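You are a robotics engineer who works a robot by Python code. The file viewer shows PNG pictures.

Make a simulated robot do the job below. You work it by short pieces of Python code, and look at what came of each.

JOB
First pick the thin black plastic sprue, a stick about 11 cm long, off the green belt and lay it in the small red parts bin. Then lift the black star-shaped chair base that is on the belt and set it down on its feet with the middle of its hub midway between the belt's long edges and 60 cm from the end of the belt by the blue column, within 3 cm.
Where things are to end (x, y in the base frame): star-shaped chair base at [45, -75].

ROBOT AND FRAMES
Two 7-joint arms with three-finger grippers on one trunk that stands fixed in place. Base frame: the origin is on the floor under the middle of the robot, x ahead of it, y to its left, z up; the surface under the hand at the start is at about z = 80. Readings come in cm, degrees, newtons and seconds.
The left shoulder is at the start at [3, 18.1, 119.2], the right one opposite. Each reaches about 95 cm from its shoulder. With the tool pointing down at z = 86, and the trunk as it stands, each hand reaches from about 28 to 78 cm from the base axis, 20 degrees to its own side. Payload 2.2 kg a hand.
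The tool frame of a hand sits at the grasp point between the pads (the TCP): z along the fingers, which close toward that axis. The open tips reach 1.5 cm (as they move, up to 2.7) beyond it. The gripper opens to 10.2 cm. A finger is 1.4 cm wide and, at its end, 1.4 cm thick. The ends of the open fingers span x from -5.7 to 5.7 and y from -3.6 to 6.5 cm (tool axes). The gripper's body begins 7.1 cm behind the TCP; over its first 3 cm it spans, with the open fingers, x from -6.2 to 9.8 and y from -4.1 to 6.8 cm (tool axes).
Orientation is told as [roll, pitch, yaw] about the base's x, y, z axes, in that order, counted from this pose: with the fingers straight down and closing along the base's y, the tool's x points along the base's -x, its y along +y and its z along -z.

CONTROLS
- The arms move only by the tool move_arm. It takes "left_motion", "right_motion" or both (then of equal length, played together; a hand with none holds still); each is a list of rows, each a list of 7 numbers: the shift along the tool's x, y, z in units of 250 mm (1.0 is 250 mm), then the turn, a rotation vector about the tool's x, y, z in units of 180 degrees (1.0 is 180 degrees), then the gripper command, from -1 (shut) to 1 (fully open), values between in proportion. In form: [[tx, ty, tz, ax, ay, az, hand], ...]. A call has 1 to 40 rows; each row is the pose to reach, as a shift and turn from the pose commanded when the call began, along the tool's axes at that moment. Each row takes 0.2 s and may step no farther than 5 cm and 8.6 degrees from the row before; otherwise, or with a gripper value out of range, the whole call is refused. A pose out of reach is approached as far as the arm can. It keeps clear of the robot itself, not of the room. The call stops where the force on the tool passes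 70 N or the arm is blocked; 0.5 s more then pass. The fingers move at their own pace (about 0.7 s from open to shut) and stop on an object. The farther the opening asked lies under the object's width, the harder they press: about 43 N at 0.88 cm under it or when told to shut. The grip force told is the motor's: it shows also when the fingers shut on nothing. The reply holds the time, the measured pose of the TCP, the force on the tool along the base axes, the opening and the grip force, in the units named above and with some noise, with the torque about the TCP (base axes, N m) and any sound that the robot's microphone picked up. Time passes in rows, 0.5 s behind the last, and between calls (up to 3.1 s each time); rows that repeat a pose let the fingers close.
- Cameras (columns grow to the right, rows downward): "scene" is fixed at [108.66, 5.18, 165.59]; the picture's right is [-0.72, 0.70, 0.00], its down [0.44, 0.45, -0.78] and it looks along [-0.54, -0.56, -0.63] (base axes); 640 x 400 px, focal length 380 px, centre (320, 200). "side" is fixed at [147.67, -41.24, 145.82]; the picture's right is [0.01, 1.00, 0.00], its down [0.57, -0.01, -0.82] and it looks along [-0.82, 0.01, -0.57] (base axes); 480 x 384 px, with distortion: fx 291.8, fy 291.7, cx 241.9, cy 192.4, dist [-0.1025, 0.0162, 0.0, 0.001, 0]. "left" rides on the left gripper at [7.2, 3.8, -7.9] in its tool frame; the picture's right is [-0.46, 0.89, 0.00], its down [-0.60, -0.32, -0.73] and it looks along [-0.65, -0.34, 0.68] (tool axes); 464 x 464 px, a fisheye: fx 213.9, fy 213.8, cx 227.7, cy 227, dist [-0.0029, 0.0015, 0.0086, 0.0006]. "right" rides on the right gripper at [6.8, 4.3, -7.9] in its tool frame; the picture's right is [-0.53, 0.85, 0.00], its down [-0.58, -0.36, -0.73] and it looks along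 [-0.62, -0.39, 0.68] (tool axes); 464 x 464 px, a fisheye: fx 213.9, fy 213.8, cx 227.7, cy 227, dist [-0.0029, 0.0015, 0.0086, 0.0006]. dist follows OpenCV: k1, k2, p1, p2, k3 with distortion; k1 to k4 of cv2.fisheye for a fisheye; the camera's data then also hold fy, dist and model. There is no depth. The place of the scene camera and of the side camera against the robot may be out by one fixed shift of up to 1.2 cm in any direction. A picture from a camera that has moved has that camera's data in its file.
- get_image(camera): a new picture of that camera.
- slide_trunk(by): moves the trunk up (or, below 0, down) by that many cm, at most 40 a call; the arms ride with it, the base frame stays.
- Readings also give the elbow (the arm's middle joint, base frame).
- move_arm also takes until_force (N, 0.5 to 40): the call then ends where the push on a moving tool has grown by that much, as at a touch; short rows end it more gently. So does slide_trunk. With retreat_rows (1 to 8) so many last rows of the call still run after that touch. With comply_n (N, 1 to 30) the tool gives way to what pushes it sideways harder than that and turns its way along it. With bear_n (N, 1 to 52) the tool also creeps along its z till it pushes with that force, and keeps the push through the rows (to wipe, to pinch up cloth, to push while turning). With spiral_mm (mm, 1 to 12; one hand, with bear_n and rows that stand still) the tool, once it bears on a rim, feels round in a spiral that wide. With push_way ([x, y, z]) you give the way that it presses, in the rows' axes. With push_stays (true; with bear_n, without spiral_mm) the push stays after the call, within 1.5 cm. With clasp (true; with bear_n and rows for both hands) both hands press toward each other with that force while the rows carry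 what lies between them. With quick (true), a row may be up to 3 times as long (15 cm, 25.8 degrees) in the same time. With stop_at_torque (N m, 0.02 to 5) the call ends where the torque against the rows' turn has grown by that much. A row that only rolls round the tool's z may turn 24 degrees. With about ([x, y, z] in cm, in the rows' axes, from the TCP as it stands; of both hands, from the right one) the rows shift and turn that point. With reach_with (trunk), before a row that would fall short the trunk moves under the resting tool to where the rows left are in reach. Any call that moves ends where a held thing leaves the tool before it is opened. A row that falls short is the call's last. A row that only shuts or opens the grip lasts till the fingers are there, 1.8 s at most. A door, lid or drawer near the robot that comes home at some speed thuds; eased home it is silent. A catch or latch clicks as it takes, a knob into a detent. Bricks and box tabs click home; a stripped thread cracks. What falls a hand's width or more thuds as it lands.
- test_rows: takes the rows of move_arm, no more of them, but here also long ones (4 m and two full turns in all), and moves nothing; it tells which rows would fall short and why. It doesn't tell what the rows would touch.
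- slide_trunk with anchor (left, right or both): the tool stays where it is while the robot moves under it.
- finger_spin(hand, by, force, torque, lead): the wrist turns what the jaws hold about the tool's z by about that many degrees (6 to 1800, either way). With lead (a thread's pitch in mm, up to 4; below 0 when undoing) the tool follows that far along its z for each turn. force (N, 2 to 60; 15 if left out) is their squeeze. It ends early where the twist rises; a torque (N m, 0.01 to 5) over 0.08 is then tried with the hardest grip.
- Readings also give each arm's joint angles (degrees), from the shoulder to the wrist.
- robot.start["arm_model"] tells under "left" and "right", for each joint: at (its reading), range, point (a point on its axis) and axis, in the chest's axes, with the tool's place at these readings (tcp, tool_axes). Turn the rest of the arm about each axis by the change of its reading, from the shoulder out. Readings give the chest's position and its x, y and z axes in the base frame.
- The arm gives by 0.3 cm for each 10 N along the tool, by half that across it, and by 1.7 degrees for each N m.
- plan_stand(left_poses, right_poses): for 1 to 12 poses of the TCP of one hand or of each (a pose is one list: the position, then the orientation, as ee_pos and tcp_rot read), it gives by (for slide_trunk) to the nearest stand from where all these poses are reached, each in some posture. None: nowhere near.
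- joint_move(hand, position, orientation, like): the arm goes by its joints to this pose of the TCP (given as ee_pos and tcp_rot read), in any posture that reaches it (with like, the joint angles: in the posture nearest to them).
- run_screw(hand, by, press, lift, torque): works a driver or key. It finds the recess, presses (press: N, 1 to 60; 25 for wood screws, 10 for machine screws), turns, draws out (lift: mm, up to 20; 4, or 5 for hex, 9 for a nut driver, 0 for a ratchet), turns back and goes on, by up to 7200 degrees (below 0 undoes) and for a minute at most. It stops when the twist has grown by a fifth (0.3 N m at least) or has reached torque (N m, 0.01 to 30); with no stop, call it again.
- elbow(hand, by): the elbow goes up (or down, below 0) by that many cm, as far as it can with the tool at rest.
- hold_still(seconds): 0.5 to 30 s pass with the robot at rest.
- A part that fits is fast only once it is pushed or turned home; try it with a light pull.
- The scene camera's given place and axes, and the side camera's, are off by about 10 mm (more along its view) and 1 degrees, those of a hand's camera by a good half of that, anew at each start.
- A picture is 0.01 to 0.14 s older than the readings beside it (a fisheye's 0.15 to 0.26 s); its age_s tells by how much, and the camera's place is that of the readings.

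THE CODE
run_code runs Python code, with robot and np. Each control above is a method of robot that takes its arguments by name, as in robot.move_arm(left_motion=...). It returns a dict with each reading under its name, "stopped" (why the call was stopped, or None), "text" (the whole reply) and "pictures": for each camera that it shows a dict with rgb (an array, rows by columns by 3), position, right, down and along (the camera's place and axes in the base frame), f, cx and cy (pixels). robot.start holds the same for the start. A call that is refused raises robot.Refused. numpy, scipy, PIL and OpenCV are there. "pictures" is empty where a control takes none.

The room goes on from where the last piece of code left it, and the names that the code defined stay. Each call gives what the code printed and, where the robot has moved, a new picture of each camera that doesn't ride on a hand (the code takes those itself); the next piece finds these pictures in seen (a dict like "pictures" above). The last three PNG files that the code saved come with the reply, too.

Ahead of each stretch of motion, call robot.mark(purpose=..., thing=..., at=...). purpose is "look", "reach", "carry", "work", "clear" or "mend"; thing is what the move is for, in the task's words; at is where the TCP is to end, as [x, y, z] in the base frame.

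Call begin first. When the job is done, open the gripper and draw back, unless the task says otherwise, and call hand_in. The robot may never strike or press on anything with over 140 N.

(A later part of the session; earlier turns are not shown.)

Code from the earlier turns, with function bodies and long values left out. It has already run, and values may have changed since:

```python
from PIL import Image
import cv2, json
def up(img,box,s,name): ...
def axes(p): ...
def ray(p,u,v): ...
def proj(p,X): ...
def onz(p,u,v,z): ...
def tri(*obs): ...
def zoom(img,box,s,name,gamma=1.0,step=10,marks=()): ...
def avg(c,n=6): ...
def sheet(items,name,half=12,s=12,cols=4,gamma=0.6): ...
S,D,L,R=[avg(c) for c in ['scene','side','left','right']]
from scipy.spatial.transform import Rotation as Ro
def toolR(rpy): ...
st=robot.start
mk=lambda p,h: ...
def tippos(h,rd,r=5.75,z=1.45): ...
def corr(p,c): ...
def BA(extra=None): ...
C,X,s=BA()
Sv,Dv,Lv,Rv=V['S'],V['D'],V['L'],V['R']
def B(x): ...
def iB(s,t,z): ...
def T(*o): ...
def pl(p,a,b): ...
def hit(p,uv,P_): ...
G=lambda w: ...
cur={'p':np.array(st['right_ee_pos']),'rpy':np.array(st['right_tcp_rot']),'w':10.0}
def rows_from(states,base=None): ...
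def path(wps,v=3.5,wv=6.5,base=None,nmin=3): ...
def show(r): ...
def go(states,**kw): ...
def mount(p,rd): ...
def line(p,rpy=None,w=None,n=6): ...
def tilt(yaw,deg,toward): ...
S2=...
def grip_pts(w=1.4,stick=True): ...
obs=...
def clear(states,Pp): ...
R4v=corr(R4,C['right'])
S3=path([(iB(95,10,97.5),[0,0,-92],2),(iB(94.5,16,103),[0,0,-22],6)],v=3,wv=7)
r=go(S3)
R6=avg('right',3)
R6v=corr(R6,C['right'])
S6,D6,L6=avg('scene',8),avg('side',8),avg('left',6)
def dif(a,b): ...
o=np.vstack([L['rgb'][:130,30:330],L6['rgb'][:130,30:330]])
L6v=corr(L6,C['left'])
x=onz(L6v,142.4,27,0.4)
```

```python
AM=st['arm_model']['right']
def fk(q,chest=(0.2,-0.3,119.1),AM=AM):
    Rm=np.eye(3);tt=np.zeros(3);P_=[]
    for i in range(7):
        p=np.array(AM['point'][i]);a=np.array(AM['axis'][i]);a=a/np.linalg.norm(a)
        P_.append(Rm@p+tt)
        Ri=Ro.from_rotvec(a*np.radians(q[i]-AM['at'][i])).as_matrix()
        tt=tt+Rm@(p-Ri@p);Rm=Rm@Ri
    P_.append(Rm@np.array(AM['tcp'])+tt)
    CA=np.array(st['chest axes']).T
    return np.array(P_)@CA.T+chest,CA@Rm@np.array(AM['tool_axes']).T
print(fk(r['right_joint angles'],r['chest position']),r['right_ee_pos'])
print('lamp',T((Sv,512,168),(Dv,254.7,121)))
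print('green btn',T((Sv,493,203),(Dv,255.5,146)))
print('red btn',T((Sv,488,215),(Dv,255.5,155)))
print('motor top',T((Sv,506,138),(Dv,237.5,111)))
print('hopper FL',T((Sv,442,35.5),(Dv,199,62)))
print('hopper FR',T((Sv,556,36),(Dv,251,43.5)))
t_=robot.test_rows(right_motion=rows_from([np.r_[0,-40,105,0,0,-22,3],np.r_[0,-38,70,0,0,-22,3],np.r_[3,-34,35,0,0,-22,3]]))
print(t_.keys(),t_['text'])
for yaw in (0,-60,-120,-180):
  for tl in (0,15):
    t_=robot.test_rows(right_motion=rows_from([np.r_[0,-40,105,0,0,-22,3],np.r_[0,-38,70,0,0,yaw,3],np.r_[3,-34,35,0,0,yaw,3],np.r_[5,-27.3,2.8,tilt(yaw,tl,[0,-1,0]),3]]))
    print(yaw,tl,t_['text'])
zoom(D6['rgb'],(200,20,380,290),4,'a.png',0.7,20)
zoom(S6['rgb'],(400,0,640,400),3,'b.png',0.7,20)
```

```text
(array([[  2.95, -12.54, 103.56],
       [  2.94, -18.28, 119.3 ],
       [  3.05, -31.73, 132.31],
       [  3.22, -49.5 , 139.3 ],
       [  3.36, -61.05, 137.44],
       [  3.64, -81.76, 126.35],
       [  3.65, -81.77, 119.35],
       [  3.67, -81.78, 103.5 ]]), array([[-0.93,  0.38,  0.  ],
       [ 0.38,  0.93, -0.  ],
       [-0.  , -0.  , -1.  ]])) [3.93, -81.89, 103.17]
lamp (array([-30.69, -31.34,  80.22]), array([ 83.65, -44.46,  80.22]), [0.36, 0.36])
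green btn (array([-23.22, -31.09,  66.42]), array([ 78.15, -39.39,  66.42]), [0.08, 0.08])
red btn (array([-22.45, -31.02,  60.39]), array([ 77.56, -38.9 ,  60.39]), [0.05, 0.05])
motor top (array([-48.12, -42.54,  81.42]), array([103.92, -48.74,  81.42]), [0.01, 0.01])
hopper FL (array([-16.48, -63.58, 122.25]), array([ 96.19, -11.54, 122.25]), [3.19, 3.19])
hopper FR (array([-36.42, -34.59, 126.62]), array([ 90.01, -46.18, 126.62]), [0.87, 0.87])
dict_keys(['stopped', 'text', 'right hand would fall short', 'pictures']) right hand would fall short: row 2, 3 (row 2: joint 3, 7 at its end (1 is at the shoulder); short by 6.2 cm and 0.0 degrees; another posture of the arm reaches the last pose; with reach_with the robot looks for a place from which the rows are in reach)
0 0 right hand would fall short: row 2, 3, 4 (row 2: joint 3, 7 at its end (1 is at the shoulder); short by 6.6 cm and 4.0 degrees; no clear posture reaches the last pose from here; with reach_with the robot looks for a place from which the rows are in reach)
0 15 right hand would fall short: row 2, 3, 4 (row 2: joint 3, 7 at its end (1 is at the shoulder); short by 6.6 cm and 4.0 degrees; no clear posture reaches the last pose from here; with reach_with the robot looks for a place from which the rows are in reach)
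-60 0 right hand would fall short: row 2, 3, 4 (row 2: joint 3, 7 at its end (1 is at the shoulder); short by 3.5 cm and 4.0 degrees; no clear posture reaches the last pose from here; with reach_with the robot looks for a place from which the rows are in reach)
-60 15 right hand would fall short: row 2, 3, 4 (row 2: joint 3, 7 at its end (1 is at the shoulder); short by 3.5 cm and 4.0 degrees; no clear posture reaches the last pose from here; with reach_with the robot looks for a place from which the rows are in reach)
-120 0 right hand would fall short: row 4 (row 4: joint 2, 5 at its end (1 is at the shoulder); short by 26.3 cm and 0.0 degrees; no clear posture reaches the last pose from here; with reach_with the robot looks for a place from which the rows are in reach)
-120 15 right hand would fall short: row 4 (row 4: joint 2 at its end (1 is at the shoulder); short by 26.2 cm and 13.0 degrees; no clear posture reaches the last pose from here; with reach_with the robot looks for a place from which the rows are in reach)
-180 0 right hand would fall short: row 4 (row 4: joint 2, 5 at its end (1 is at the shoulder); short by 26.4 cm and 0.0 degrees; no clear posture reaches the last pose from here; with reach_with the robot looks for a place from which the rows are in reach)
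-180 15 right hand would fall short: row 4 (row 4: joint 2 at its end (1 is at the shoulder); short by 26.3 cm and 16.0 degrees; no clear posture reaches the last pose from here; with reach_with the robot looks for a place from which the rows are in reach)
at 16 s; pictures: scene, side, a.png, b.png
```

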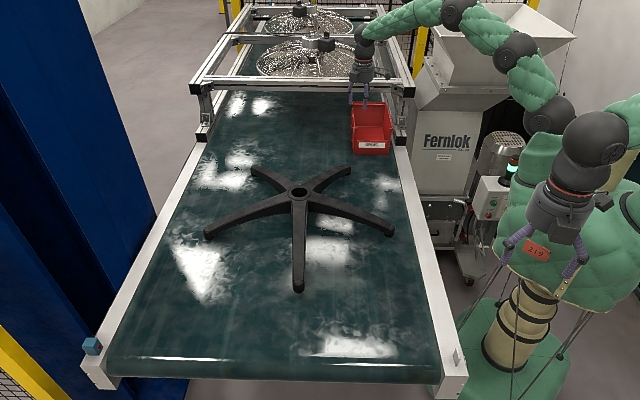

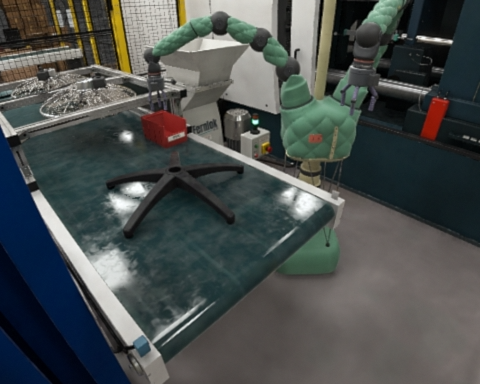

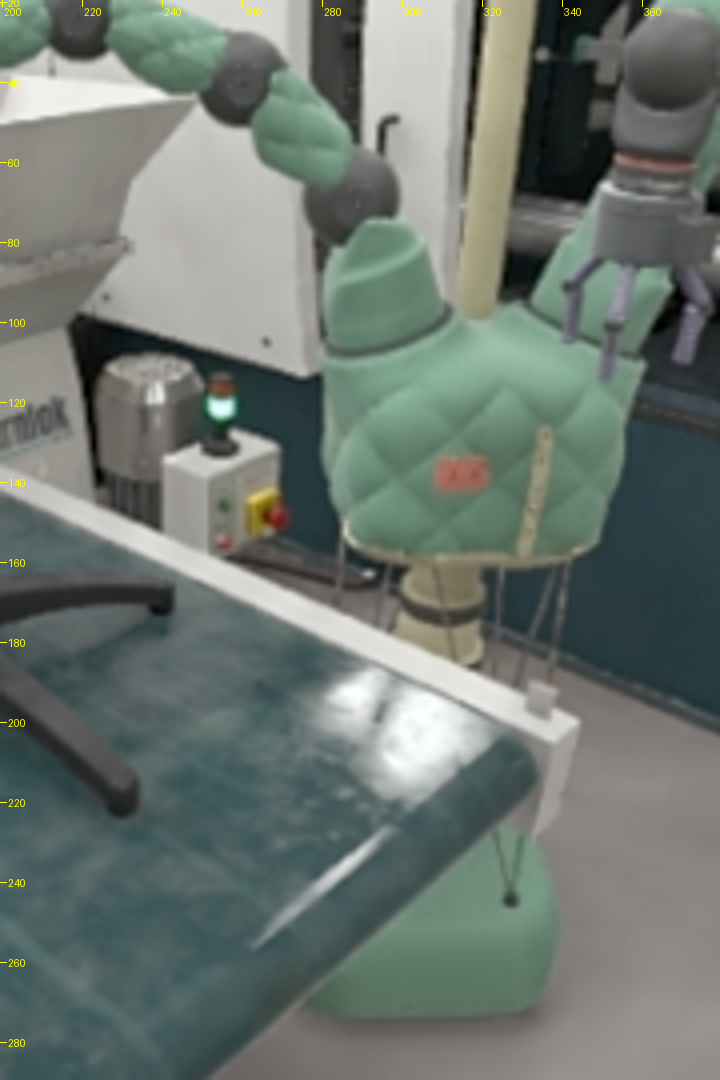

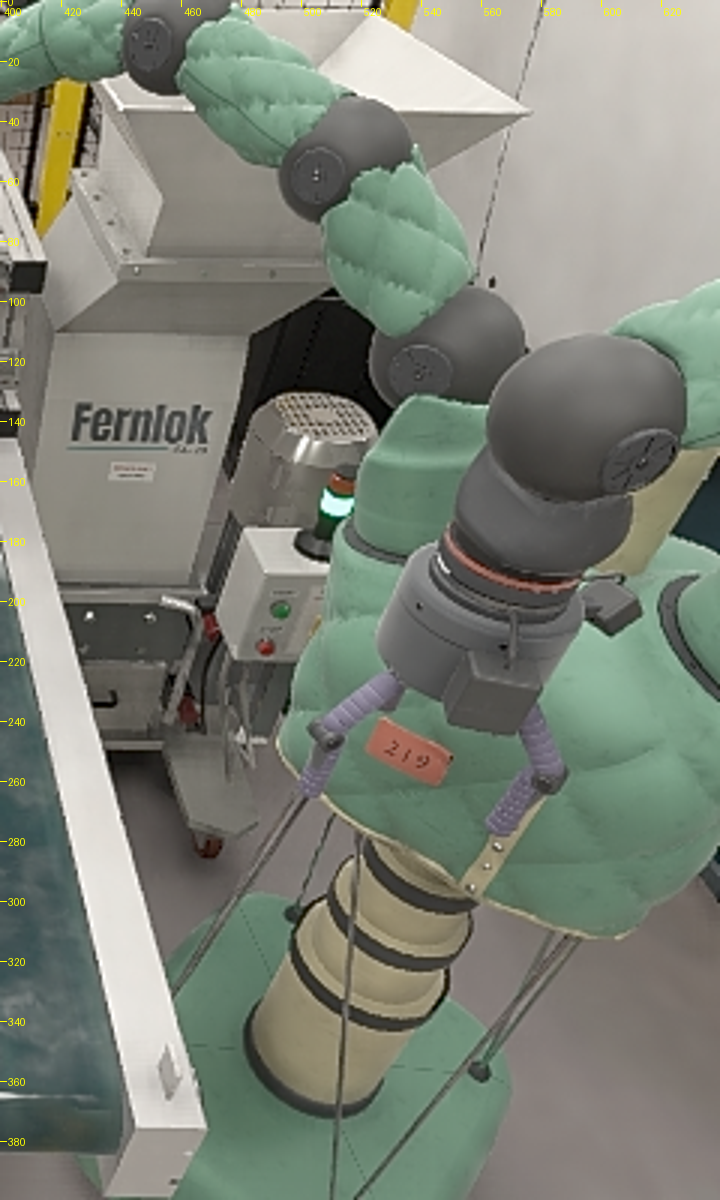

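```python
def dense(Sx,k=8): return np.vstack([np.linspace(Sx[i],Sx[i+1],k,endpoint=False) for i in range(len(Sx)-1)]+[Sx[-1:]])
print(clear(dense(S2),grip_pts()))
for i,q in enumerate(S2): print(i+1,B(q[:3]),round(q[5]),B(q[:3]+toolR(q[3:6])@[-7.1,.4,2.4]))
# bin shift
for A_,B_,box in [(S,S6,(345,110,395,158)),(D,D6,(138,118,190,150))]:
    x0,y0,x1,y1=box
    f=lambda p:(p['rgb'][y0:y1,x0:x1,0].astype(np.float32)/(p['rgb'][y0:y1,x0:x1].sum(2)+1)).astype(np.float32)
    print(cv2.findTransformECC(f(A_),f(B_),np.eye(2,3,dtype=np.float32),cv2.MOTION_TRANSLATION))
print('flange',T((R4v,387,148),(R6v,259,140),(Rv,102,126)), 'lip',T((R4v,333,104),(Rv,113.5,116)))
print('gran plate',onz(Sv,485,274,12),onz(Sv,473,279,12),onz(Sv,463,274,12),onz(Sv,469,285,0))
print('reflector',T((Sv,456,352),(Dv,335,190)))
print('chest edge',onz(Sv,492,246,80),onz(Dv,285,151,80),[onz(Dv,280,v,z) for v,z in[(108,100),(135,88)]])
```

```text
{'wallR': 1.48, 'wallL': 1.19, 'lip': 0.94, 'flR': 2.06, 'flL': 0.7, 'bar': 1.73, 'siderail': 5.67, 'post': 6.75}
1 [80.17 11.92 83.64] -45 [79.69 19.02 81.24]
2 [80.35 11.8  85.35] -46 [80.02 18.9  82.95]
3 [80.74 11.56 87.07] -49 [80.79 18.67 84.68]
4 [81.32 11.3  88.49] -54 [82.03 18.38 86.1 ]
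5 [82.09 11.03 89.71] -61 [83.66 17.98 87.34]
6 [83.02 10.75 90.7 ] -69 [85.53 17.42 88.36]
7 [84.1  10.44 91.44] -77 [87.5  16.72 89.12]
8 [85.32 10.12 91.89] -84 [89.47 15.94 89.6 ]
9 [87.16  9.87 92.22] -91 [92.07 15.09 89.99]
10 [89.49  9.68 92.47] -99 [95.06 14.23 90.32]
11 [91.9   9.53 92.59] -104 [97.89 13.55 90.5 ]
12 [94.47  9.43 92.28] -107 [100.63  13.19  90.2 ]
13 [96.68  9.4  91.18] -108 [102.92  13.02  89.1 ]
14 [97.21  9.4  89.38] -108 [103.45  13.02  87.3 ]
15 [97.38  9.4  87.54] -108 [103.62  13.02  85.46]
16 [97.4  9.4 86.5] -108 [103.64  13.02  84.42]
(0.999001614890142, array([[ 1.  ,  0.  , -0.02],
       [ 0.  ,  1.  ,  0.05]], dtype=float32))
(0.9995132124655963, array([[1.  , 0.  , 0.02],
       [0.  , 1.  , 0.04]], dtype=float32))
flange (array([  6.96, -80.53,  91.91]), array([91.44, 17.  , 91.91]), [0.02, 0.04, 0.06]) lip (array([  6.82, -80.91,  85.56]), array([91.8 , 17.17, 85.56]), [0.13, 0.13])
gran plate [-39.25 -26.85  12.  ] [-31.88 -29.44  12.  ] [-31.09 -34.61  12.  ] [-37.6  -31.62   0.  ]
reflector (array([56.04, -4.91, 84.89]), array([ 3.38, -2.31, 84.89]), [0.08, 0.08])
chest edge [ 14.4  -16.28  80.  ] [ 11.93 -17.96  80.  ] [array([  3.45, -20.8 , 100.  ]), array([  9.82, -20.83,  88.  ])]
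at 16 s; pictures: none, as the robot has not moved
```

```python
S4=path([([3.5,-62,103],[0,0,-58],4.5),([2,-46,101],[0,0,-92],3.8),([1,-40.5,93],[0,0,-108],3.8)],v=3.6,wv=7)
print(len(S4),clear(dense(S4),grip_pts(6,False)))
tx=robot.test_rows(right_motion=rows_from(S4))['text'];print(tx)
if 'every row' in tx:
    robot.mark(purpose='mend',thing='thin black plastic sprue',at=[1,-40.5,93])
    r=go(S4)
    R7=avg('right',4);R7v=corr(R7,C['right'])
    zoom(R7['rgb'],(0,0,464,464),2,'a.png',0.7,20,[proj(R7v,[8,-28.4,.4])])
    u,v=proj(R7v,[3,-25,.4]).astype(int)
    zoom(R7['rgb'],(u-40,max(0,v-40),u+40,v+40),12,'b.png',0.7,10)
```

```text
16 {'wallR': 7.61, 'wallL': 7.5, 'lip': 13.1, 'flR': 7.56, 'flL': 7.5, 'bar': 4.74, 'siderail': 8.15, 'post': 11.53}
every row is in reach
t 19.8 stopped None {'right_ee_pos': [0.82, -40.52, 93.03], 'right_tcp_rot': [0.2, -0.1, -107.7], 'right_wrist_force': [-0.2, -1.2, 0.7], 'right_ft_torque': [0.04, 0.01, 0.02], 'right_width': 3.81, 'right_finger_force': 0.1, 'right_joint angles': [96.4, -25.8, 46.7, 130.2, 16.0, 9.2, -4.0], 'right_elbow': [2.7, -31.42, 149.61]}
   right joints allow a turn about the tool's z of: [280.0, -180.0]
   trunk travel left (down, up): [-27.7, 26.3]
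   chest position: [0.21, -0.12, 119.08]
at 20 s; pictures: scene, side, a.png, b.png
```

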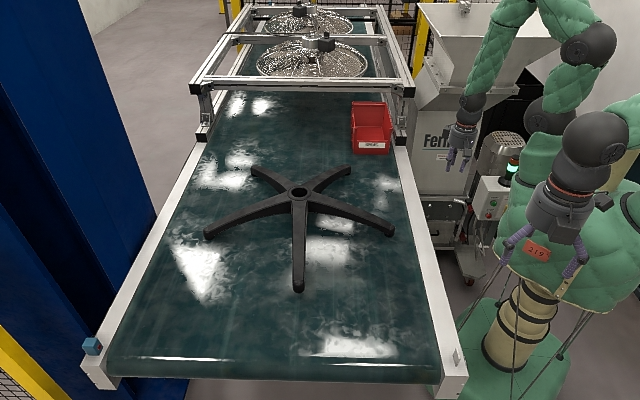

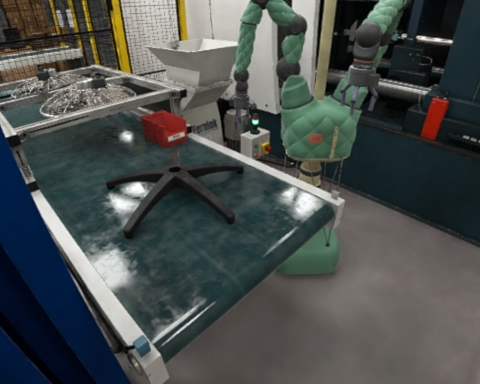

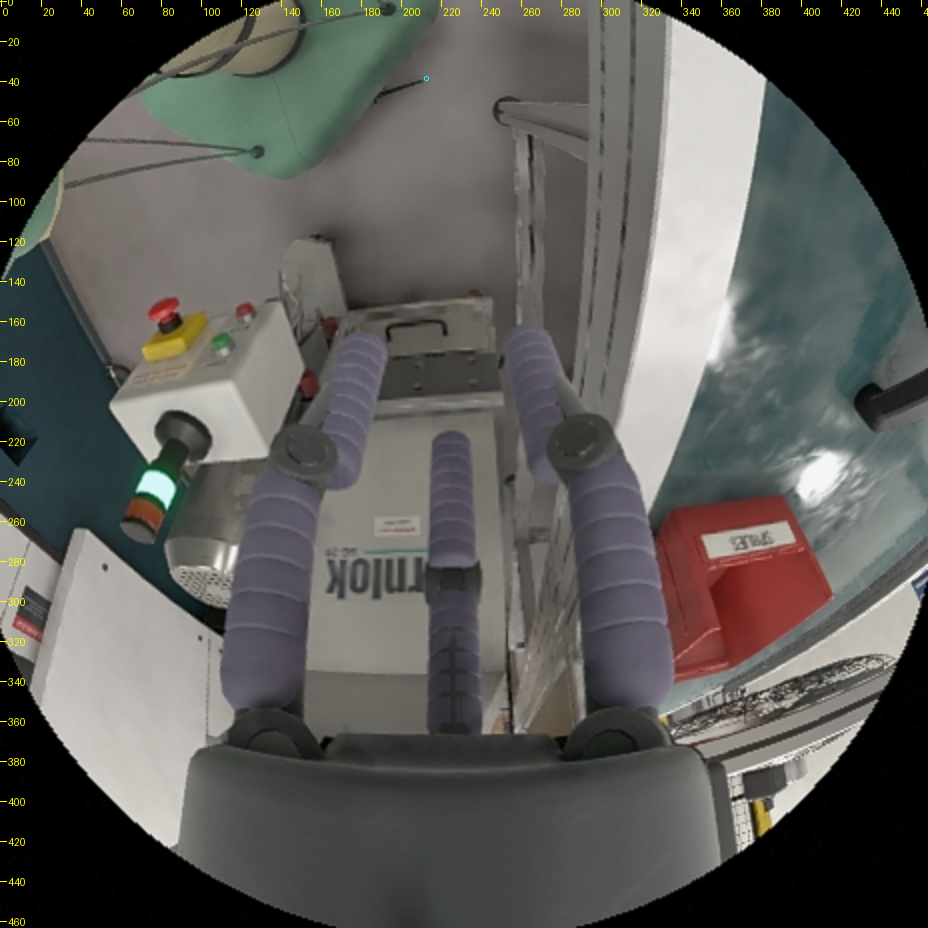

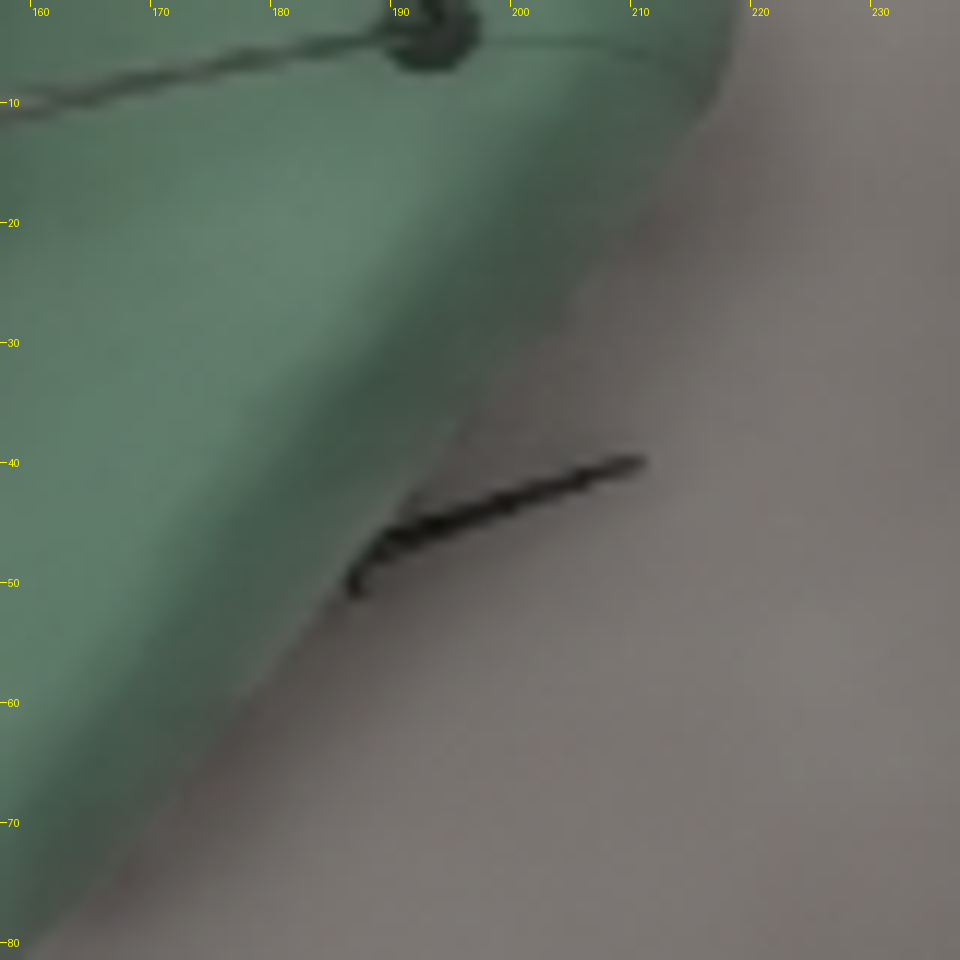

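```python
print('tip',T((R7v,211.3,39.7),(L6v,142.5,33.3)),onz(R7v,211.3,39.7,.3),'head',onz(R7v,187,47.3,.8))
print('base edge',[onz(R7v,u,v,1) for u,v in[(212,15),(193,41),(172,66)]])
print('anchor',T((R7v,193.3,3.5),(L6v,155.7,27.3)),T((R7v,128,75.5),(Sv,497,304)))
print('foot',T((R7v,253,55),(L6v,123,61)))
print('estop',T((R7v,81,154),(Dv,269,148.5)))
print('box corner',T((R7v,115,193),(Sv,487.5,190.5),(Dv,250,139.5)))
S5=path([([0.5,-39.5,75],[0,0,-110],3.8),([2,-37.5,55],[0,0,-125],3.8),([3,-35,38],[0,0,-148],3.8)],v=3.4,wv=7)
print(len(S5),robot.test_rows(right_motion=rows_from(S5))['text'])
print(S5[:,:3])
```

```text
tip (array([  7.57, -28.5 ,  -0.64]), array([ 54.43, -19.6 ,  -0.64]), [0.39, 0.39]) [  7.26 -28.31   0.3 ] head [ -1.43 -22.34   0.8 ]
base edge [array([ 16.11, -21.52,   1.  ]), array([  2.31, -22.67,   1.  ]), array([-11.99, -22.1 ,   1.  ])]
anchor (array([ 14.44, -16.89,  19.59]), array([ 41.39, -23.02,  19.59]), [0.4, 0.4]) (array([-19.59, -12.67,  20.31]), array([ 62.63, -49.94,  20.31]), [0.36, 0.36])
foot (array([ 13.64, -46.46,  -0.41]), array([62.74, -2.54, -0.41]), [0.49, 0.49])
estop (array([-25.9 , -22.12,  63.35]), array([ 73.76, -47.65,  63.35]), [0.06, 0.06])
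box corner (array([-22.94, -34.43,  71.19]), array([ 80.31, -36.81,  71.19]), [0.54, 0.31, 0.3])
19 every row is in reach
[[  0.92 -40.46  91.91]
 [  0.79 -40.37  89.74]
 [  0.65 -40.22  86.48]
 [  0.56 -40.04  83.23]
 [  0.52 -39.84  79.98]
 [  0.5  -39.62  76.73]
 [  0.52 -39.39  73.49]
 [  0.66 -39.12  70.25]
 [  0.9  -38.82  67.01]
 [  1.2  -38.49  63.78]
 [  1.53 -38.14  60.55]
 [  1.82 -37.77  57.32]
 [  2.06 -37.39  54.09]
 [  2.27 -36.97  50.87]
 [  2.46 -36.52  47.65]
 [  2.65 -36.04  44.43]
 [  2.83 -35.53  41.21]
 [  2.94 -35.18  39.07]
 [  3.   -35.    38.  ]]
at 20 s; pictures: scene, side
```

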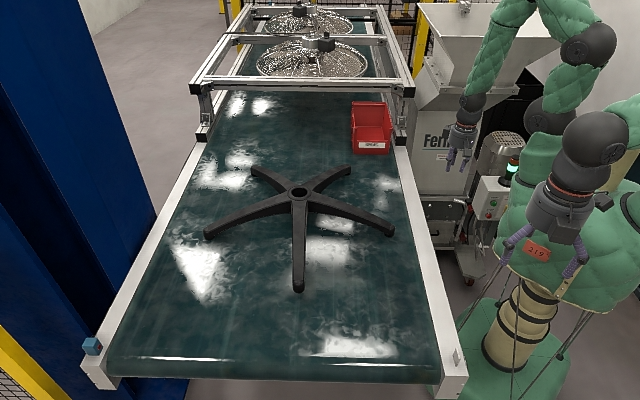

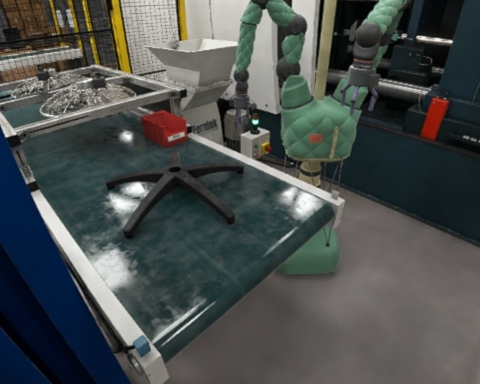

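```python
def armclear(rd):
    Pj,_=fk(rd['right_joint angles'],rd['chest position'])
    ch=Pj[[1,2,3,5,7]];pp=dense(ch,20);Bp=np.array([B(p) for p in pp])
    d=np.hypot(np.maximum(0,-5.3-Bp[:,1]),np.maximum(0,np.maximum(Bp[:,2]-80.6,69-Bp[:,2])))
    print('joints',ch.round(1).tolist(),'t',[round(B(p)[1],1) for p in ch],'axis to rail',d.min().round(1))
S5=path([([2.8,-38.6,80],[0,0,-118],3.8),([3,-36.5,56],[0,0,-122],3.8),([3,-34.5,42],[0,0,-145],3.8)],v=3.2,wv=7)
tx=robot.test_rows(right_motion=rows_from(S5))['text'];print(tx)
obs['rail']=([0,-5.4,69],[300,0,80.7]);obs['leg']=([59.5,-5.6,0],[66,0,70]);obs['lowbar']=([60,-5.6,10],[300,0,40])
print(clear(dense(S5),grip_pts(3.8,False)))
if 'every row' in tx:
    robot.mark(purpose='mend',thing='thin black plastic sprue',at=[3,-34.5,42])
    r=go(S5);armclear(r)
    R8=avg('right',4);R8v=corr(R8,C['right'])
    zoom(R8['rgb'],(0,0,464,464),2,'a.png',0.7,20,[proj(R8v,[7.3,-28.3,.3])])
```

```text
every row is in reach
{'wallR': 24.65, 'wallL': 34.54, 'lip': 25.47, 'flR': 24.65, 'flL': 34.13, 'bar': 32.41, 'siderail': 26.47, 'post': 30.37, 'rail': 5.01, 'leg': 5.46, 'lowbar': 9.23}
t 25.4 stopped None {'right_ee_pos': [2.91, -34.5, 42.06], 'right_tcp_rot': [0.3, 0.2, -144.7], 'right_wrist_force': [-0.4, 0.2, -0.2], 'right_ft_torque': [-0.02, 0.01, 0.0], 'right_width': 3.81, 'right_finger_force': 0.0, 'right_joint angles': [90.6, 72.9, 66.1, 36.3, -2.3, -15.6, 56.4], 'right_elbow': [2.71, -40.07, 99.32]}
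   right joints allow a turn about the tool's z of: [110.0, -240.0]
   trunk travel left (down, up): [-27.7, 26.3]
   chest position: [0.22, -0.16, 119.04]
joints [[3.0, -18.1, 119.2], [2.8, -36.8, 118.2], [2.7, -39.9, 99.4], [2.6, -34.5, 65.0], [2.8, -34.6, 42.2]] t [np.float64(-30.2), np.float64(-17.0), np.float64(-14.9), np.float64(-18.8), np.float64(-18.6)] axis to rail 11.7
at 25 s; pictures: scene, side, a.png
```

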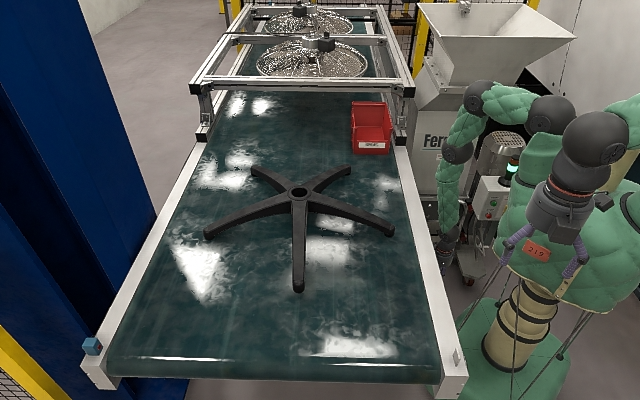

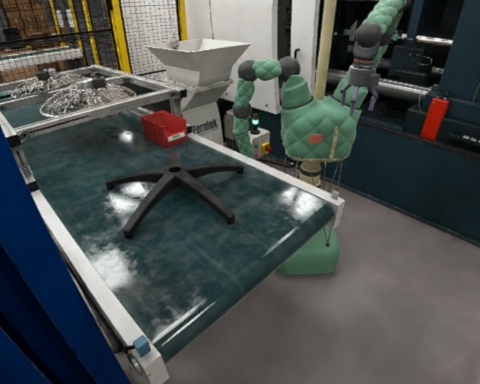

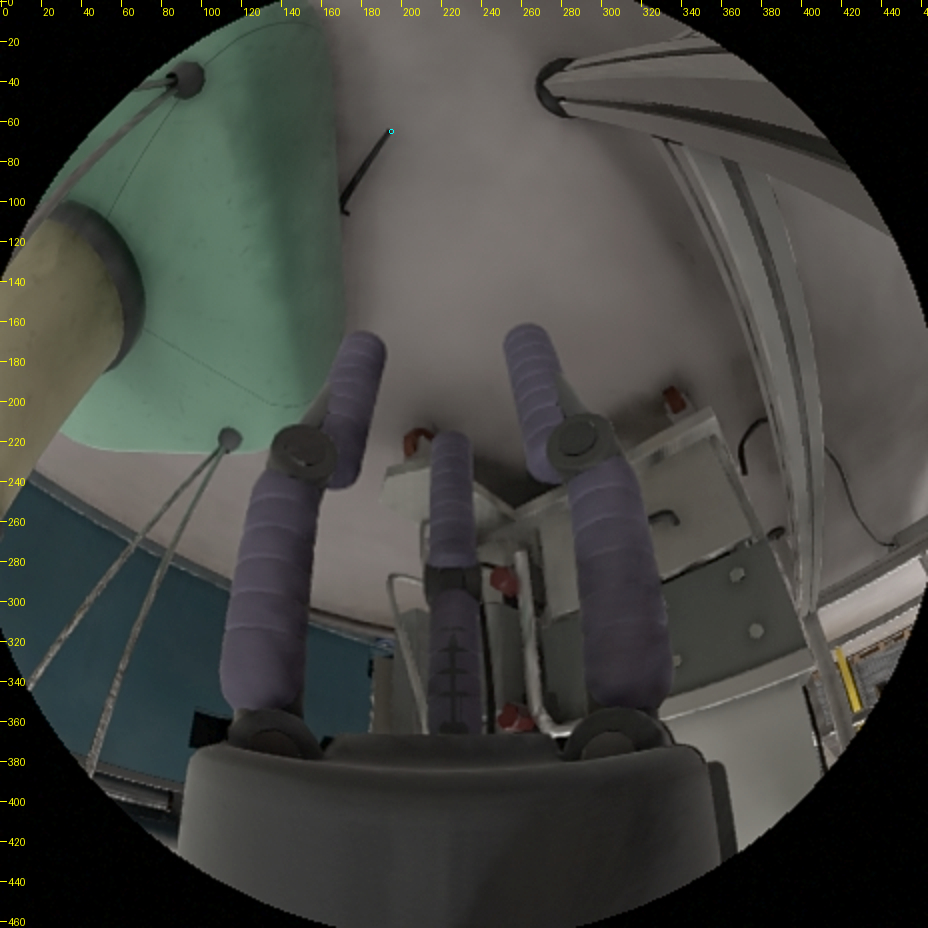

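```python
ok=True
for p_,tl in [([5,-28,2.7],0),([5,-27.5,2.7],12),([3,-32,2.6],0)]:
    tx=robot.test_rows(right_motion=rows_from([np.r_[p_[0],p_[1],p_[2]+27.6,tilt(-154,tl,[0,-1,0]),3.8]]))['text'];print(p_,tl,tx);ok&='every row' in tx
if ok:
    robot.mark(purpose='mend',thing='thin black plastic sprue',at=[3,-34.5,14.5])
    r=robot.slide_trunk(by=-27.6,anchor='left');show(r);print(r['left_ee_pos']);armclear(r)
    cur.update(p=np.array(r['right_ee_pos']),rpy=np.array(r['right_tcp_rot']))
    R9=avg('right',4);R9v=corr(R9,C['right'])
    zoom(R9['rgb'],(0,0,464,464),2,'a.png',0.7,20,[proj(R9v,[7.3,-28.3,.3])])
    zoom(R9['rgb'],(90,60,220,190),8,'b.png',0.6,10)
```

```text
[5, -28, 2.7] 0 every row is in reach
[5, -27.5, 2.7] 12 every row is in reach
[3, -32, 2.6] 0 every row is in reach
t 30.2 stopped None {'right_ee_pos': [2.86, -34.51, 14.5], 'right_tcp_rot': [0.3, 0.2, -144.7], 'right_wrist_force': [-0.5, -0.1, -0.1], 'right_ft_torque': [0.0, 0.01, -0.02], 'right_width': 3.81, 'right_finger_force': 0.1, 'right_joint angles': [90.5, 73.2, 66.6, 35.2, -2.4, -15.3, 56.5], 'right_elbow': [2.77, -39.76, 72.15]}
   trunk travel left (down, up): [-0.1, 53.9]
   chest position: [0.17, -0.21, 91.72]
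[49.46, -1.32, 116.06]
joints [[2.9, -18.2, 91.9], [2.8, -36.8, 90.8], [2.7, -39.7, 71.9], [2.6, -34.4, 37.6], [2.8, -34.5, 14.7]] t [np.float64(-30.2), np.float64(-17.0), np.float64(-15.0), np.float64(-18.8), np.float64(-18.6)] axis to rail 9.7
at 30 s; pictures: scene, side, a.png, b.png
```

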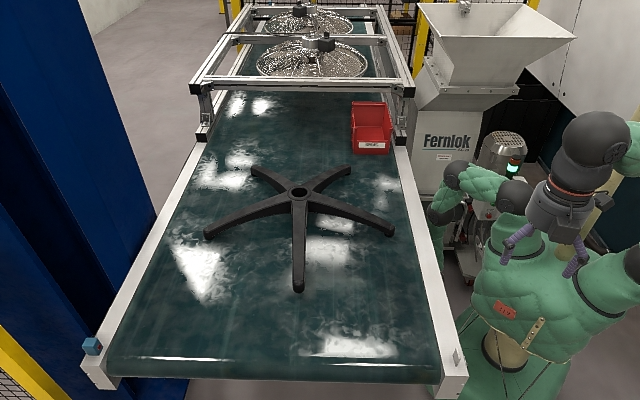

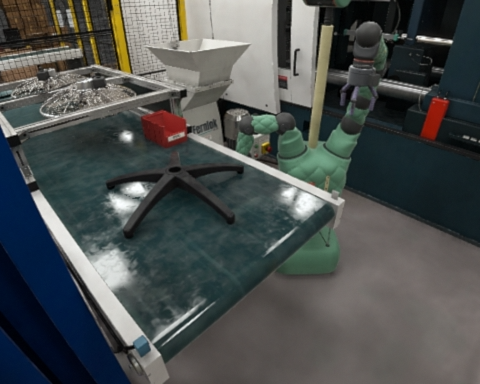

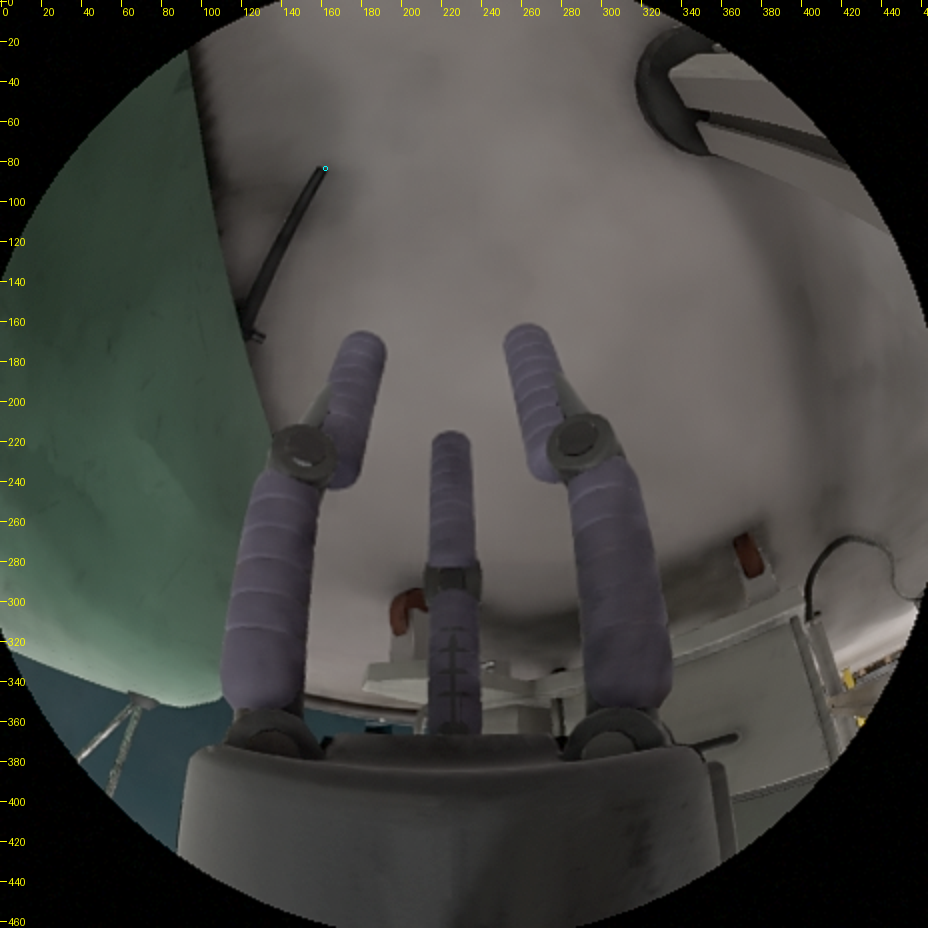

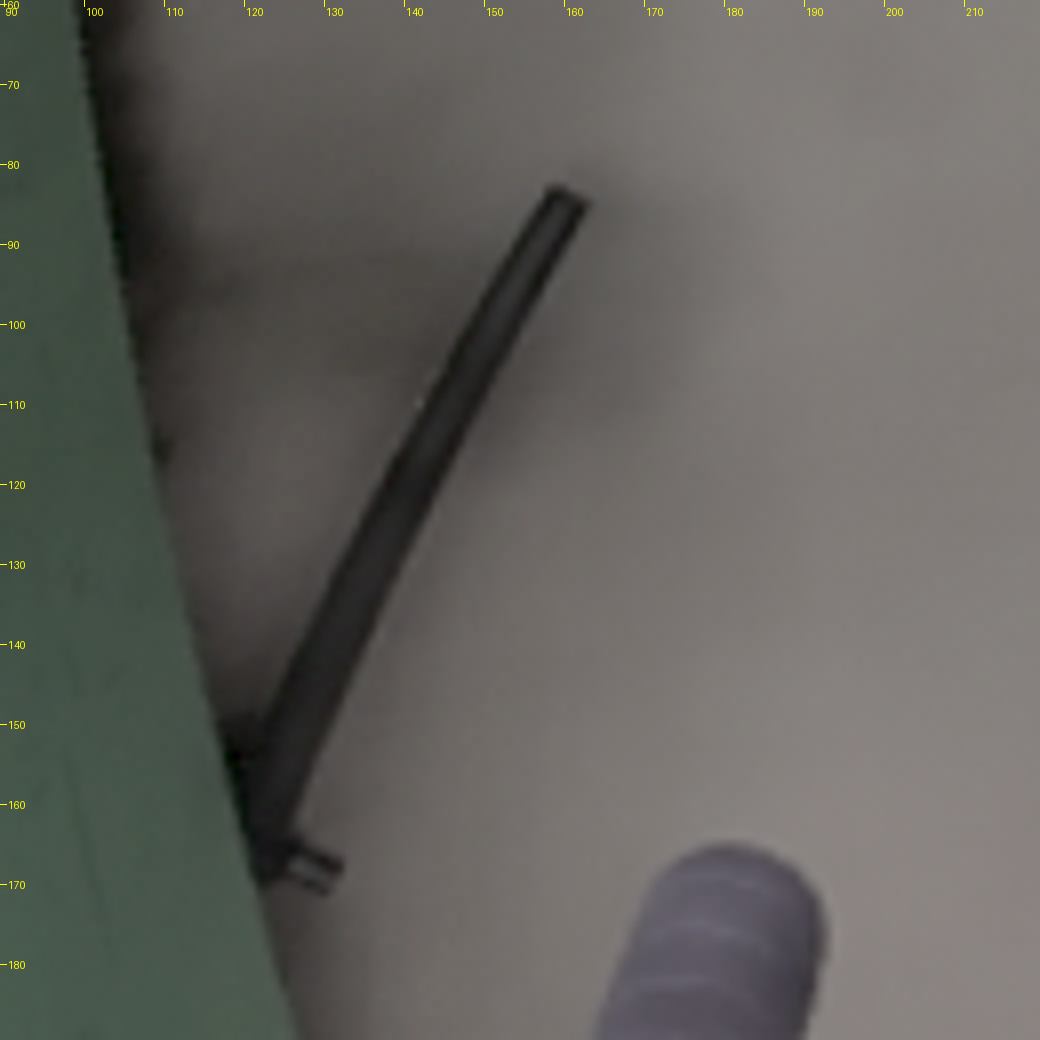

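```python
tipF=onz(R9v,160.8,83.7,.25);midF=onz(R9v,132,135,.55);hdF=onz(R9v,122.3,165,.75);armF=onz(R9v,131.5,169.7,.75)
print(tipF,midF,hdF,armF,np.linalg.norm(tipF-hdF),np.degrees(np.arctan2(*(tipF-hdF)[1::-1])))
print(tri((R9v,160.8,83.7),(R8v,193.6,65)))
print('edge',[[onz(R9v,u,v,z) for u,v in [(99,60),(110,120),(126,187)]] for z in (0,1,2)])
print('edge8',[onz(R8v,167,70,z) for z in (0,1,2)])
print('dia',np.linalg.norm(onz(R9v,158,82.5,.25)-onz(R9v,163.3,85,.25)),np.linalg.norm(onz(R9v,128.3,135,.55)-onz(R9v,135,138,.55)))
for y in (-28,-27,-26,-25):
  for tl in (0,8,15):
    o_=tilt(-154,tl,[0,-1,0]);p_=np.array([4,y,0.05])-toolR(o_)[:,2]*2.7
    print(y,tl,robot.test_rows(right_motion=rows_from([np.r_[p_+[0,-1,4],o_,3.5],np.r_[p_,o_,3.5]]))['text'][:200])
```

```text
[  7.33 -28.13   0.25] [  1.87 -24.34   0.55] [ -1.91 -22.32   0.75] [ -2.66 -23.42   0.75] 10.931047017859647 -32.20508020646385
(array([  7.3 , -27.92,  -0.4 ]), [0.08, 0.08])
edge [[array([ 10.88, -21.55,  -0.  ]), array([  3.82, -21.65,   0.  ]), array([ -5.87, -21.53,   0.  ])], [array([ 10.87, -22.12,   1.  ]), array([  4.13, -22.22,   1.  ]), array([ -5.12, -22.11,   1.  ])], [array([ 10.85, -22.69,   2.  ]), array([  4.44, -22.79,   2.  ]), array([ -4.38, -22.68,   2.  ])]]
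edge8 [array([  6.53, -22.09,   0.  ]), array([  6.61, -22.34,   1.  ]), array([  6.7 , -22.58,   2.  ])]
dia 0.61252654849417 0.8776425490492386
-28 0 every row is in reach
-28 8 every row is in reach
-28 15 every row is in reach
-27 0 right hand would fall short: row 2 (row 2: the arm would meet the robot's body; short by 2.6 cm and 0.0 degrees; no clear posture reaches the last pose from here; with reach_with the robot looks for a
-27 8 every row is in reach
-27 15 every row is in reach
-26 0 right hand would fall short: row 1, 2 (row 1: the arm would meet the robot's body; short by 0.9 cm and 1.0 degrees; no clear posture reaches the last pose from here; with reach_with the robot looks fo
-26 8 right hand would fall short: row 2 (row 2: the arm would meet the robot's body; short by 0.9 cm and 0.0 degrees; no clear posture reaches the last pose from here; with reach_with the robot looks for a
-26 15 every row is in reach
-25 0 right hand would fall short: row 1, 2 (row 1: the arm would meet the robot's body; short by 2.3 cm and 2.0 degrees; no clear posture reaches the last pose from here; with reach_with the robot looks fo
-25 8 right hand would fall short: row 1, 2 (row 1: the arm would meet the robot's body; short by 0.6 cm and 1.0 degrees; no clear posture reaches the last pose from here; with reach_with the robot looks fo
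-25 15 right hand would fall short: row 1, 2 (row 1: the arm would meet the robot's body; short by 0.5 cm and 1.0 degrees; no clear posture reaches the last pose from here; with reach_with the robot looks fo
at 30 s; pictures: scene, side
```

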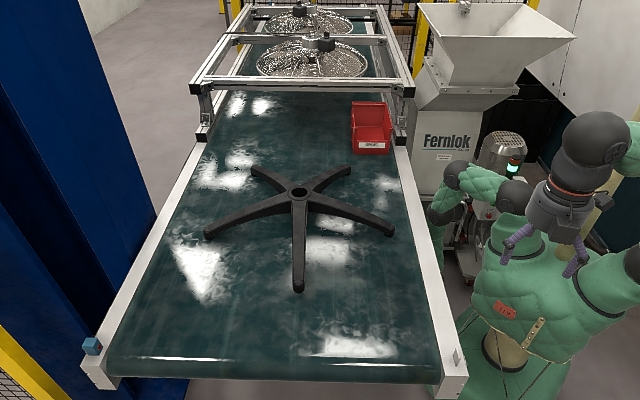

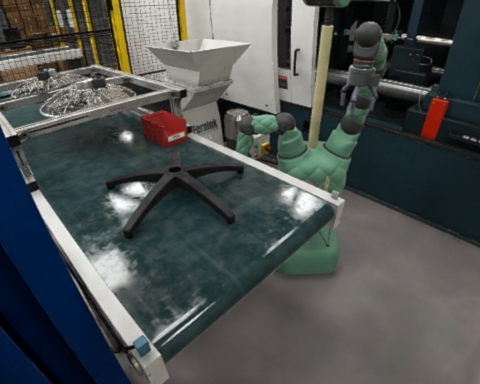

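```python
uv_=lambda a:np.array([np.cos(np.radians(a)),np.sin(np.radians(a)),0])
def tiltu(yaw,deg,toward):
    o=tilt(yaw,deg,toward);o[2]=yaw+(o[2]-yaw+180)%360-180;return o
c0=tipF+1.3*uv_(147.5)-0.33*uv_(237.5);c0[2]=0.2;print(c0)
for tl in (0,2,4,6,8):
    o_=tiltu(-212.5,tl,[0,-1,0]);p_=c0-toolR(o_)[:,2]*2.7
    Sx=np.vstack([path([(p_+[0,-.8,4.5],o_,3.4),(p_+[0,-.1,2],o_,3.4)]),np.r_[p_,o_,3.4],np.r_[p_,o_,1.3]])
    print(tl,robot.test_rows(right_motion=rows_from(Sx))['text'][:200])
Sx=[np.r_[p_,o_,3.4],np.r_[6,-29,2.75,0,0,-180,1.3],np.r_[6,-30,2.75,0,0,-124,1.3],np.r_[4,-33,5,0,0,-185,3.4],np.r_[2.3,-35.5,5,0,0,-244,3.4],np.r_[2.3,-35.5,2.3,0,0,-244,3.4]]
print(robot.test_rows(right_motion=rows_from(Sx))['text'])
for z in (2,1.5,1,.5,0): print(z,robot.test_rows(right_motion=rows_from(Sx+[np.r_[2.3,-35.5,z,0,0,-244,3.4]]))['text'][:130])
```

```text
[  6.41 -27.16   0.2 ]
0 right hand would fall short: row 14, 15, 16 (row 14: the arm would meet the robot's body; short by 1.4 cm and 0.0 degrees; no clear posture reaches the last pose from here; it does with the tool turne
2 every row is in reach
4 every row is in reach
6 every row is in reach
8 every row is in reach
every row is in reach
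2 every row is in reach
1.5 every row is in reach
1 every row is in reach
0.5 right hand would fall short: row 7 (row 7: joint 2 at its end (1 is at the shoulder); short by 0.5 cm and 0.0 degrees; no clear po
0 right hand would fall short: row 7 (row 7: joint 2 at its end (1 is at the shoulder); short by 1.0 cm and 0.0 degrees; no clear po
at 30 s; pictures: scene, side
```

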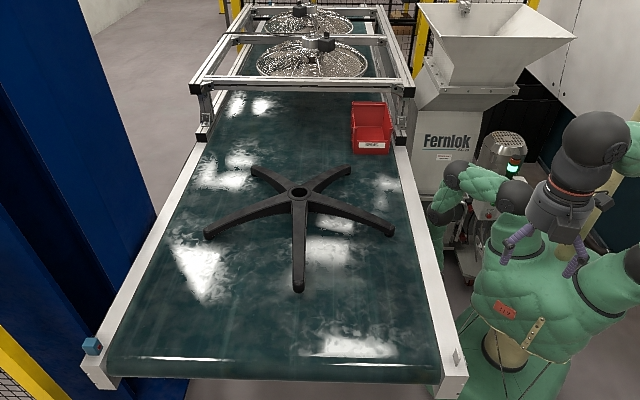

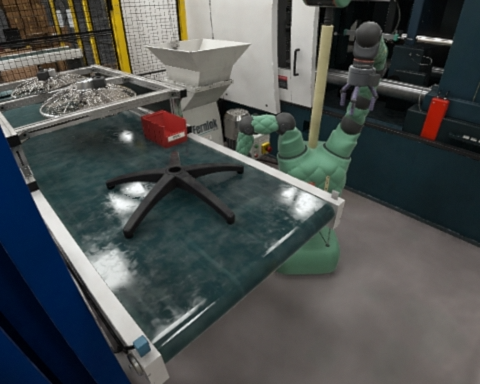

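```python
oF=tiltu(-212.5,3,[0,-1,0]);pF=c0-toolR(oF)[:,2]*2.7
Sx=path([(pF+[0,-.8,4.5],oF,3.2),(pF+[0,-.1,1.8],oF,3.2)])
print(clear(dense(Sx),grip_pts(3.8,False))['leg'],robot.test_rows(right_motion=rows_from(Sx))['text'])
robot.mark(purpose='mend',thing='thin black plastic sprue',at=pF.tolist())
r=go(Sx);armclear(r)
Ra=avg('right',4);Rav=corr(Ra,C['right'])
fl=[np.r_[x[:2],0.1] for x in tippos('right',r,r['right_width']/2+.75,2.7)]
zoom(Ra['rgb'],(130,90,350,290),5,'b.png',0.55,10,[proj(Rav,x) for x in [tipF,hdF]+fl])
```

```text
1.83 every row is in reach
Traceback (most recent call last):
  File "code29", line 6, in <module>
    r=go(Sx);armclear(r)
  File "code8", line 24, in go
    r=robot.move_arm(right_motion=rows_from(states),**kw)
Refused: row 3 steps farther than a row can; nothing moved
at 30 s; pictures: scene, side
```

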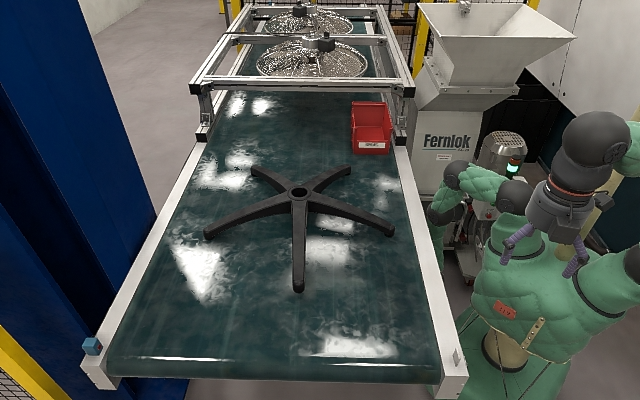

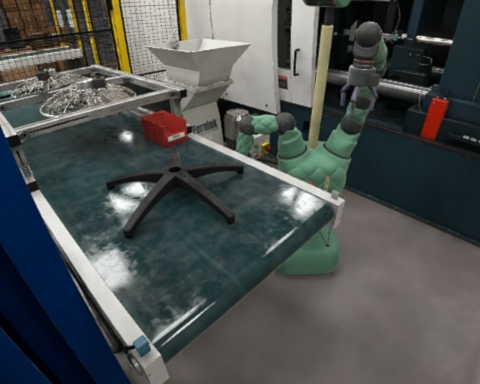

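```python
def okstep(Sx):
    Q=np.vstack([np.r_[cur['p'],cur['rpy'],cur['w']],Sx])
    a=[np.degrees(Ro.from_matrix(toolR(Q[i,3:6]).T@toolR(Q[i+1,3:6])).magnitude()) for i in range(len(Sx))]
    return max(a)<8.4 and np.linalg.norm(np.diff(Q[:,:3],axis=0),axis=1).max()<4.8
def P2(wps,v=3.5,wv=7.5):
    for k in range(20):
        Sx=path(wps,v*.95**k,wv*.95**k)
        if okstep(Sx): return Sx
Sx=P2([([4,-31.5,11.5],[0,0,-165],3.6),(pF+[0,-.8,4.5],oF,3.2),(pF+[0,-.1,1.8],oF,3.2)])
print(len(Sx),clear(dense(Sx),grip_pts(3.8,False))['leg'],robot.test_rows(right_motion=rows_from(Sx))['text'])
robot.mark(purpose='mend',thing='thin black plastic sprue',at=pF.tolist())
r=go(Sx);armclear(r)
Ra=avg('right',4);Rav=corr(Ra,C['right'])
fl=[np.r_[x[:2],0.1] for x in tippos('right',r,r['right_width']/2+.75,2.7)]
zoom(Ra['rgb'],(130,90,350,290),5,'b.png',0.55,10,[proj(Rav,x) for x in [tipF,hdF]+fl])
```

```text
14 3.71 every row is in reach
t 34.3 stopped None {'right_ee_pos': [6.53, -27.49, 4.45], 'right_tcp_rot': [-2.5, -1.8, 147.2], 'right_wrist_force': [-0.6, -0.2, -0.4], 'right_ft_torque': [0.0, 0.04, 0.0], 'right_width': 3.22, 'right_finger_force': 0.1, 'right_joint angles': [83.7, 104.8, 48.5, 17.8, 13.4, -8.4, 115.5], 'right_elbow': [5.32, -31.87, 62.35]}
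   right joints allow a turn about the tool's z of: [20.0, -80.0]
   trunk travel left (down, up): [-0.1, 53.9]
   chest position: [0.18, -0.18, 91.71]
joints [[2.9, -18.1, 91.8], [4.9, -33.4, 81.2], [5.5, -31.8, 62.2], [6.5, -28.7, 27.5], [6.4, -27.6, 4.7]] t [np.float64(-30.2), np.float64(-18.0), np.float64(-18.7), np.float64(-20.2), np.float64(-21.0)] axis to rail 12.7
at 34 s; pictures: scene, side, b.png
```

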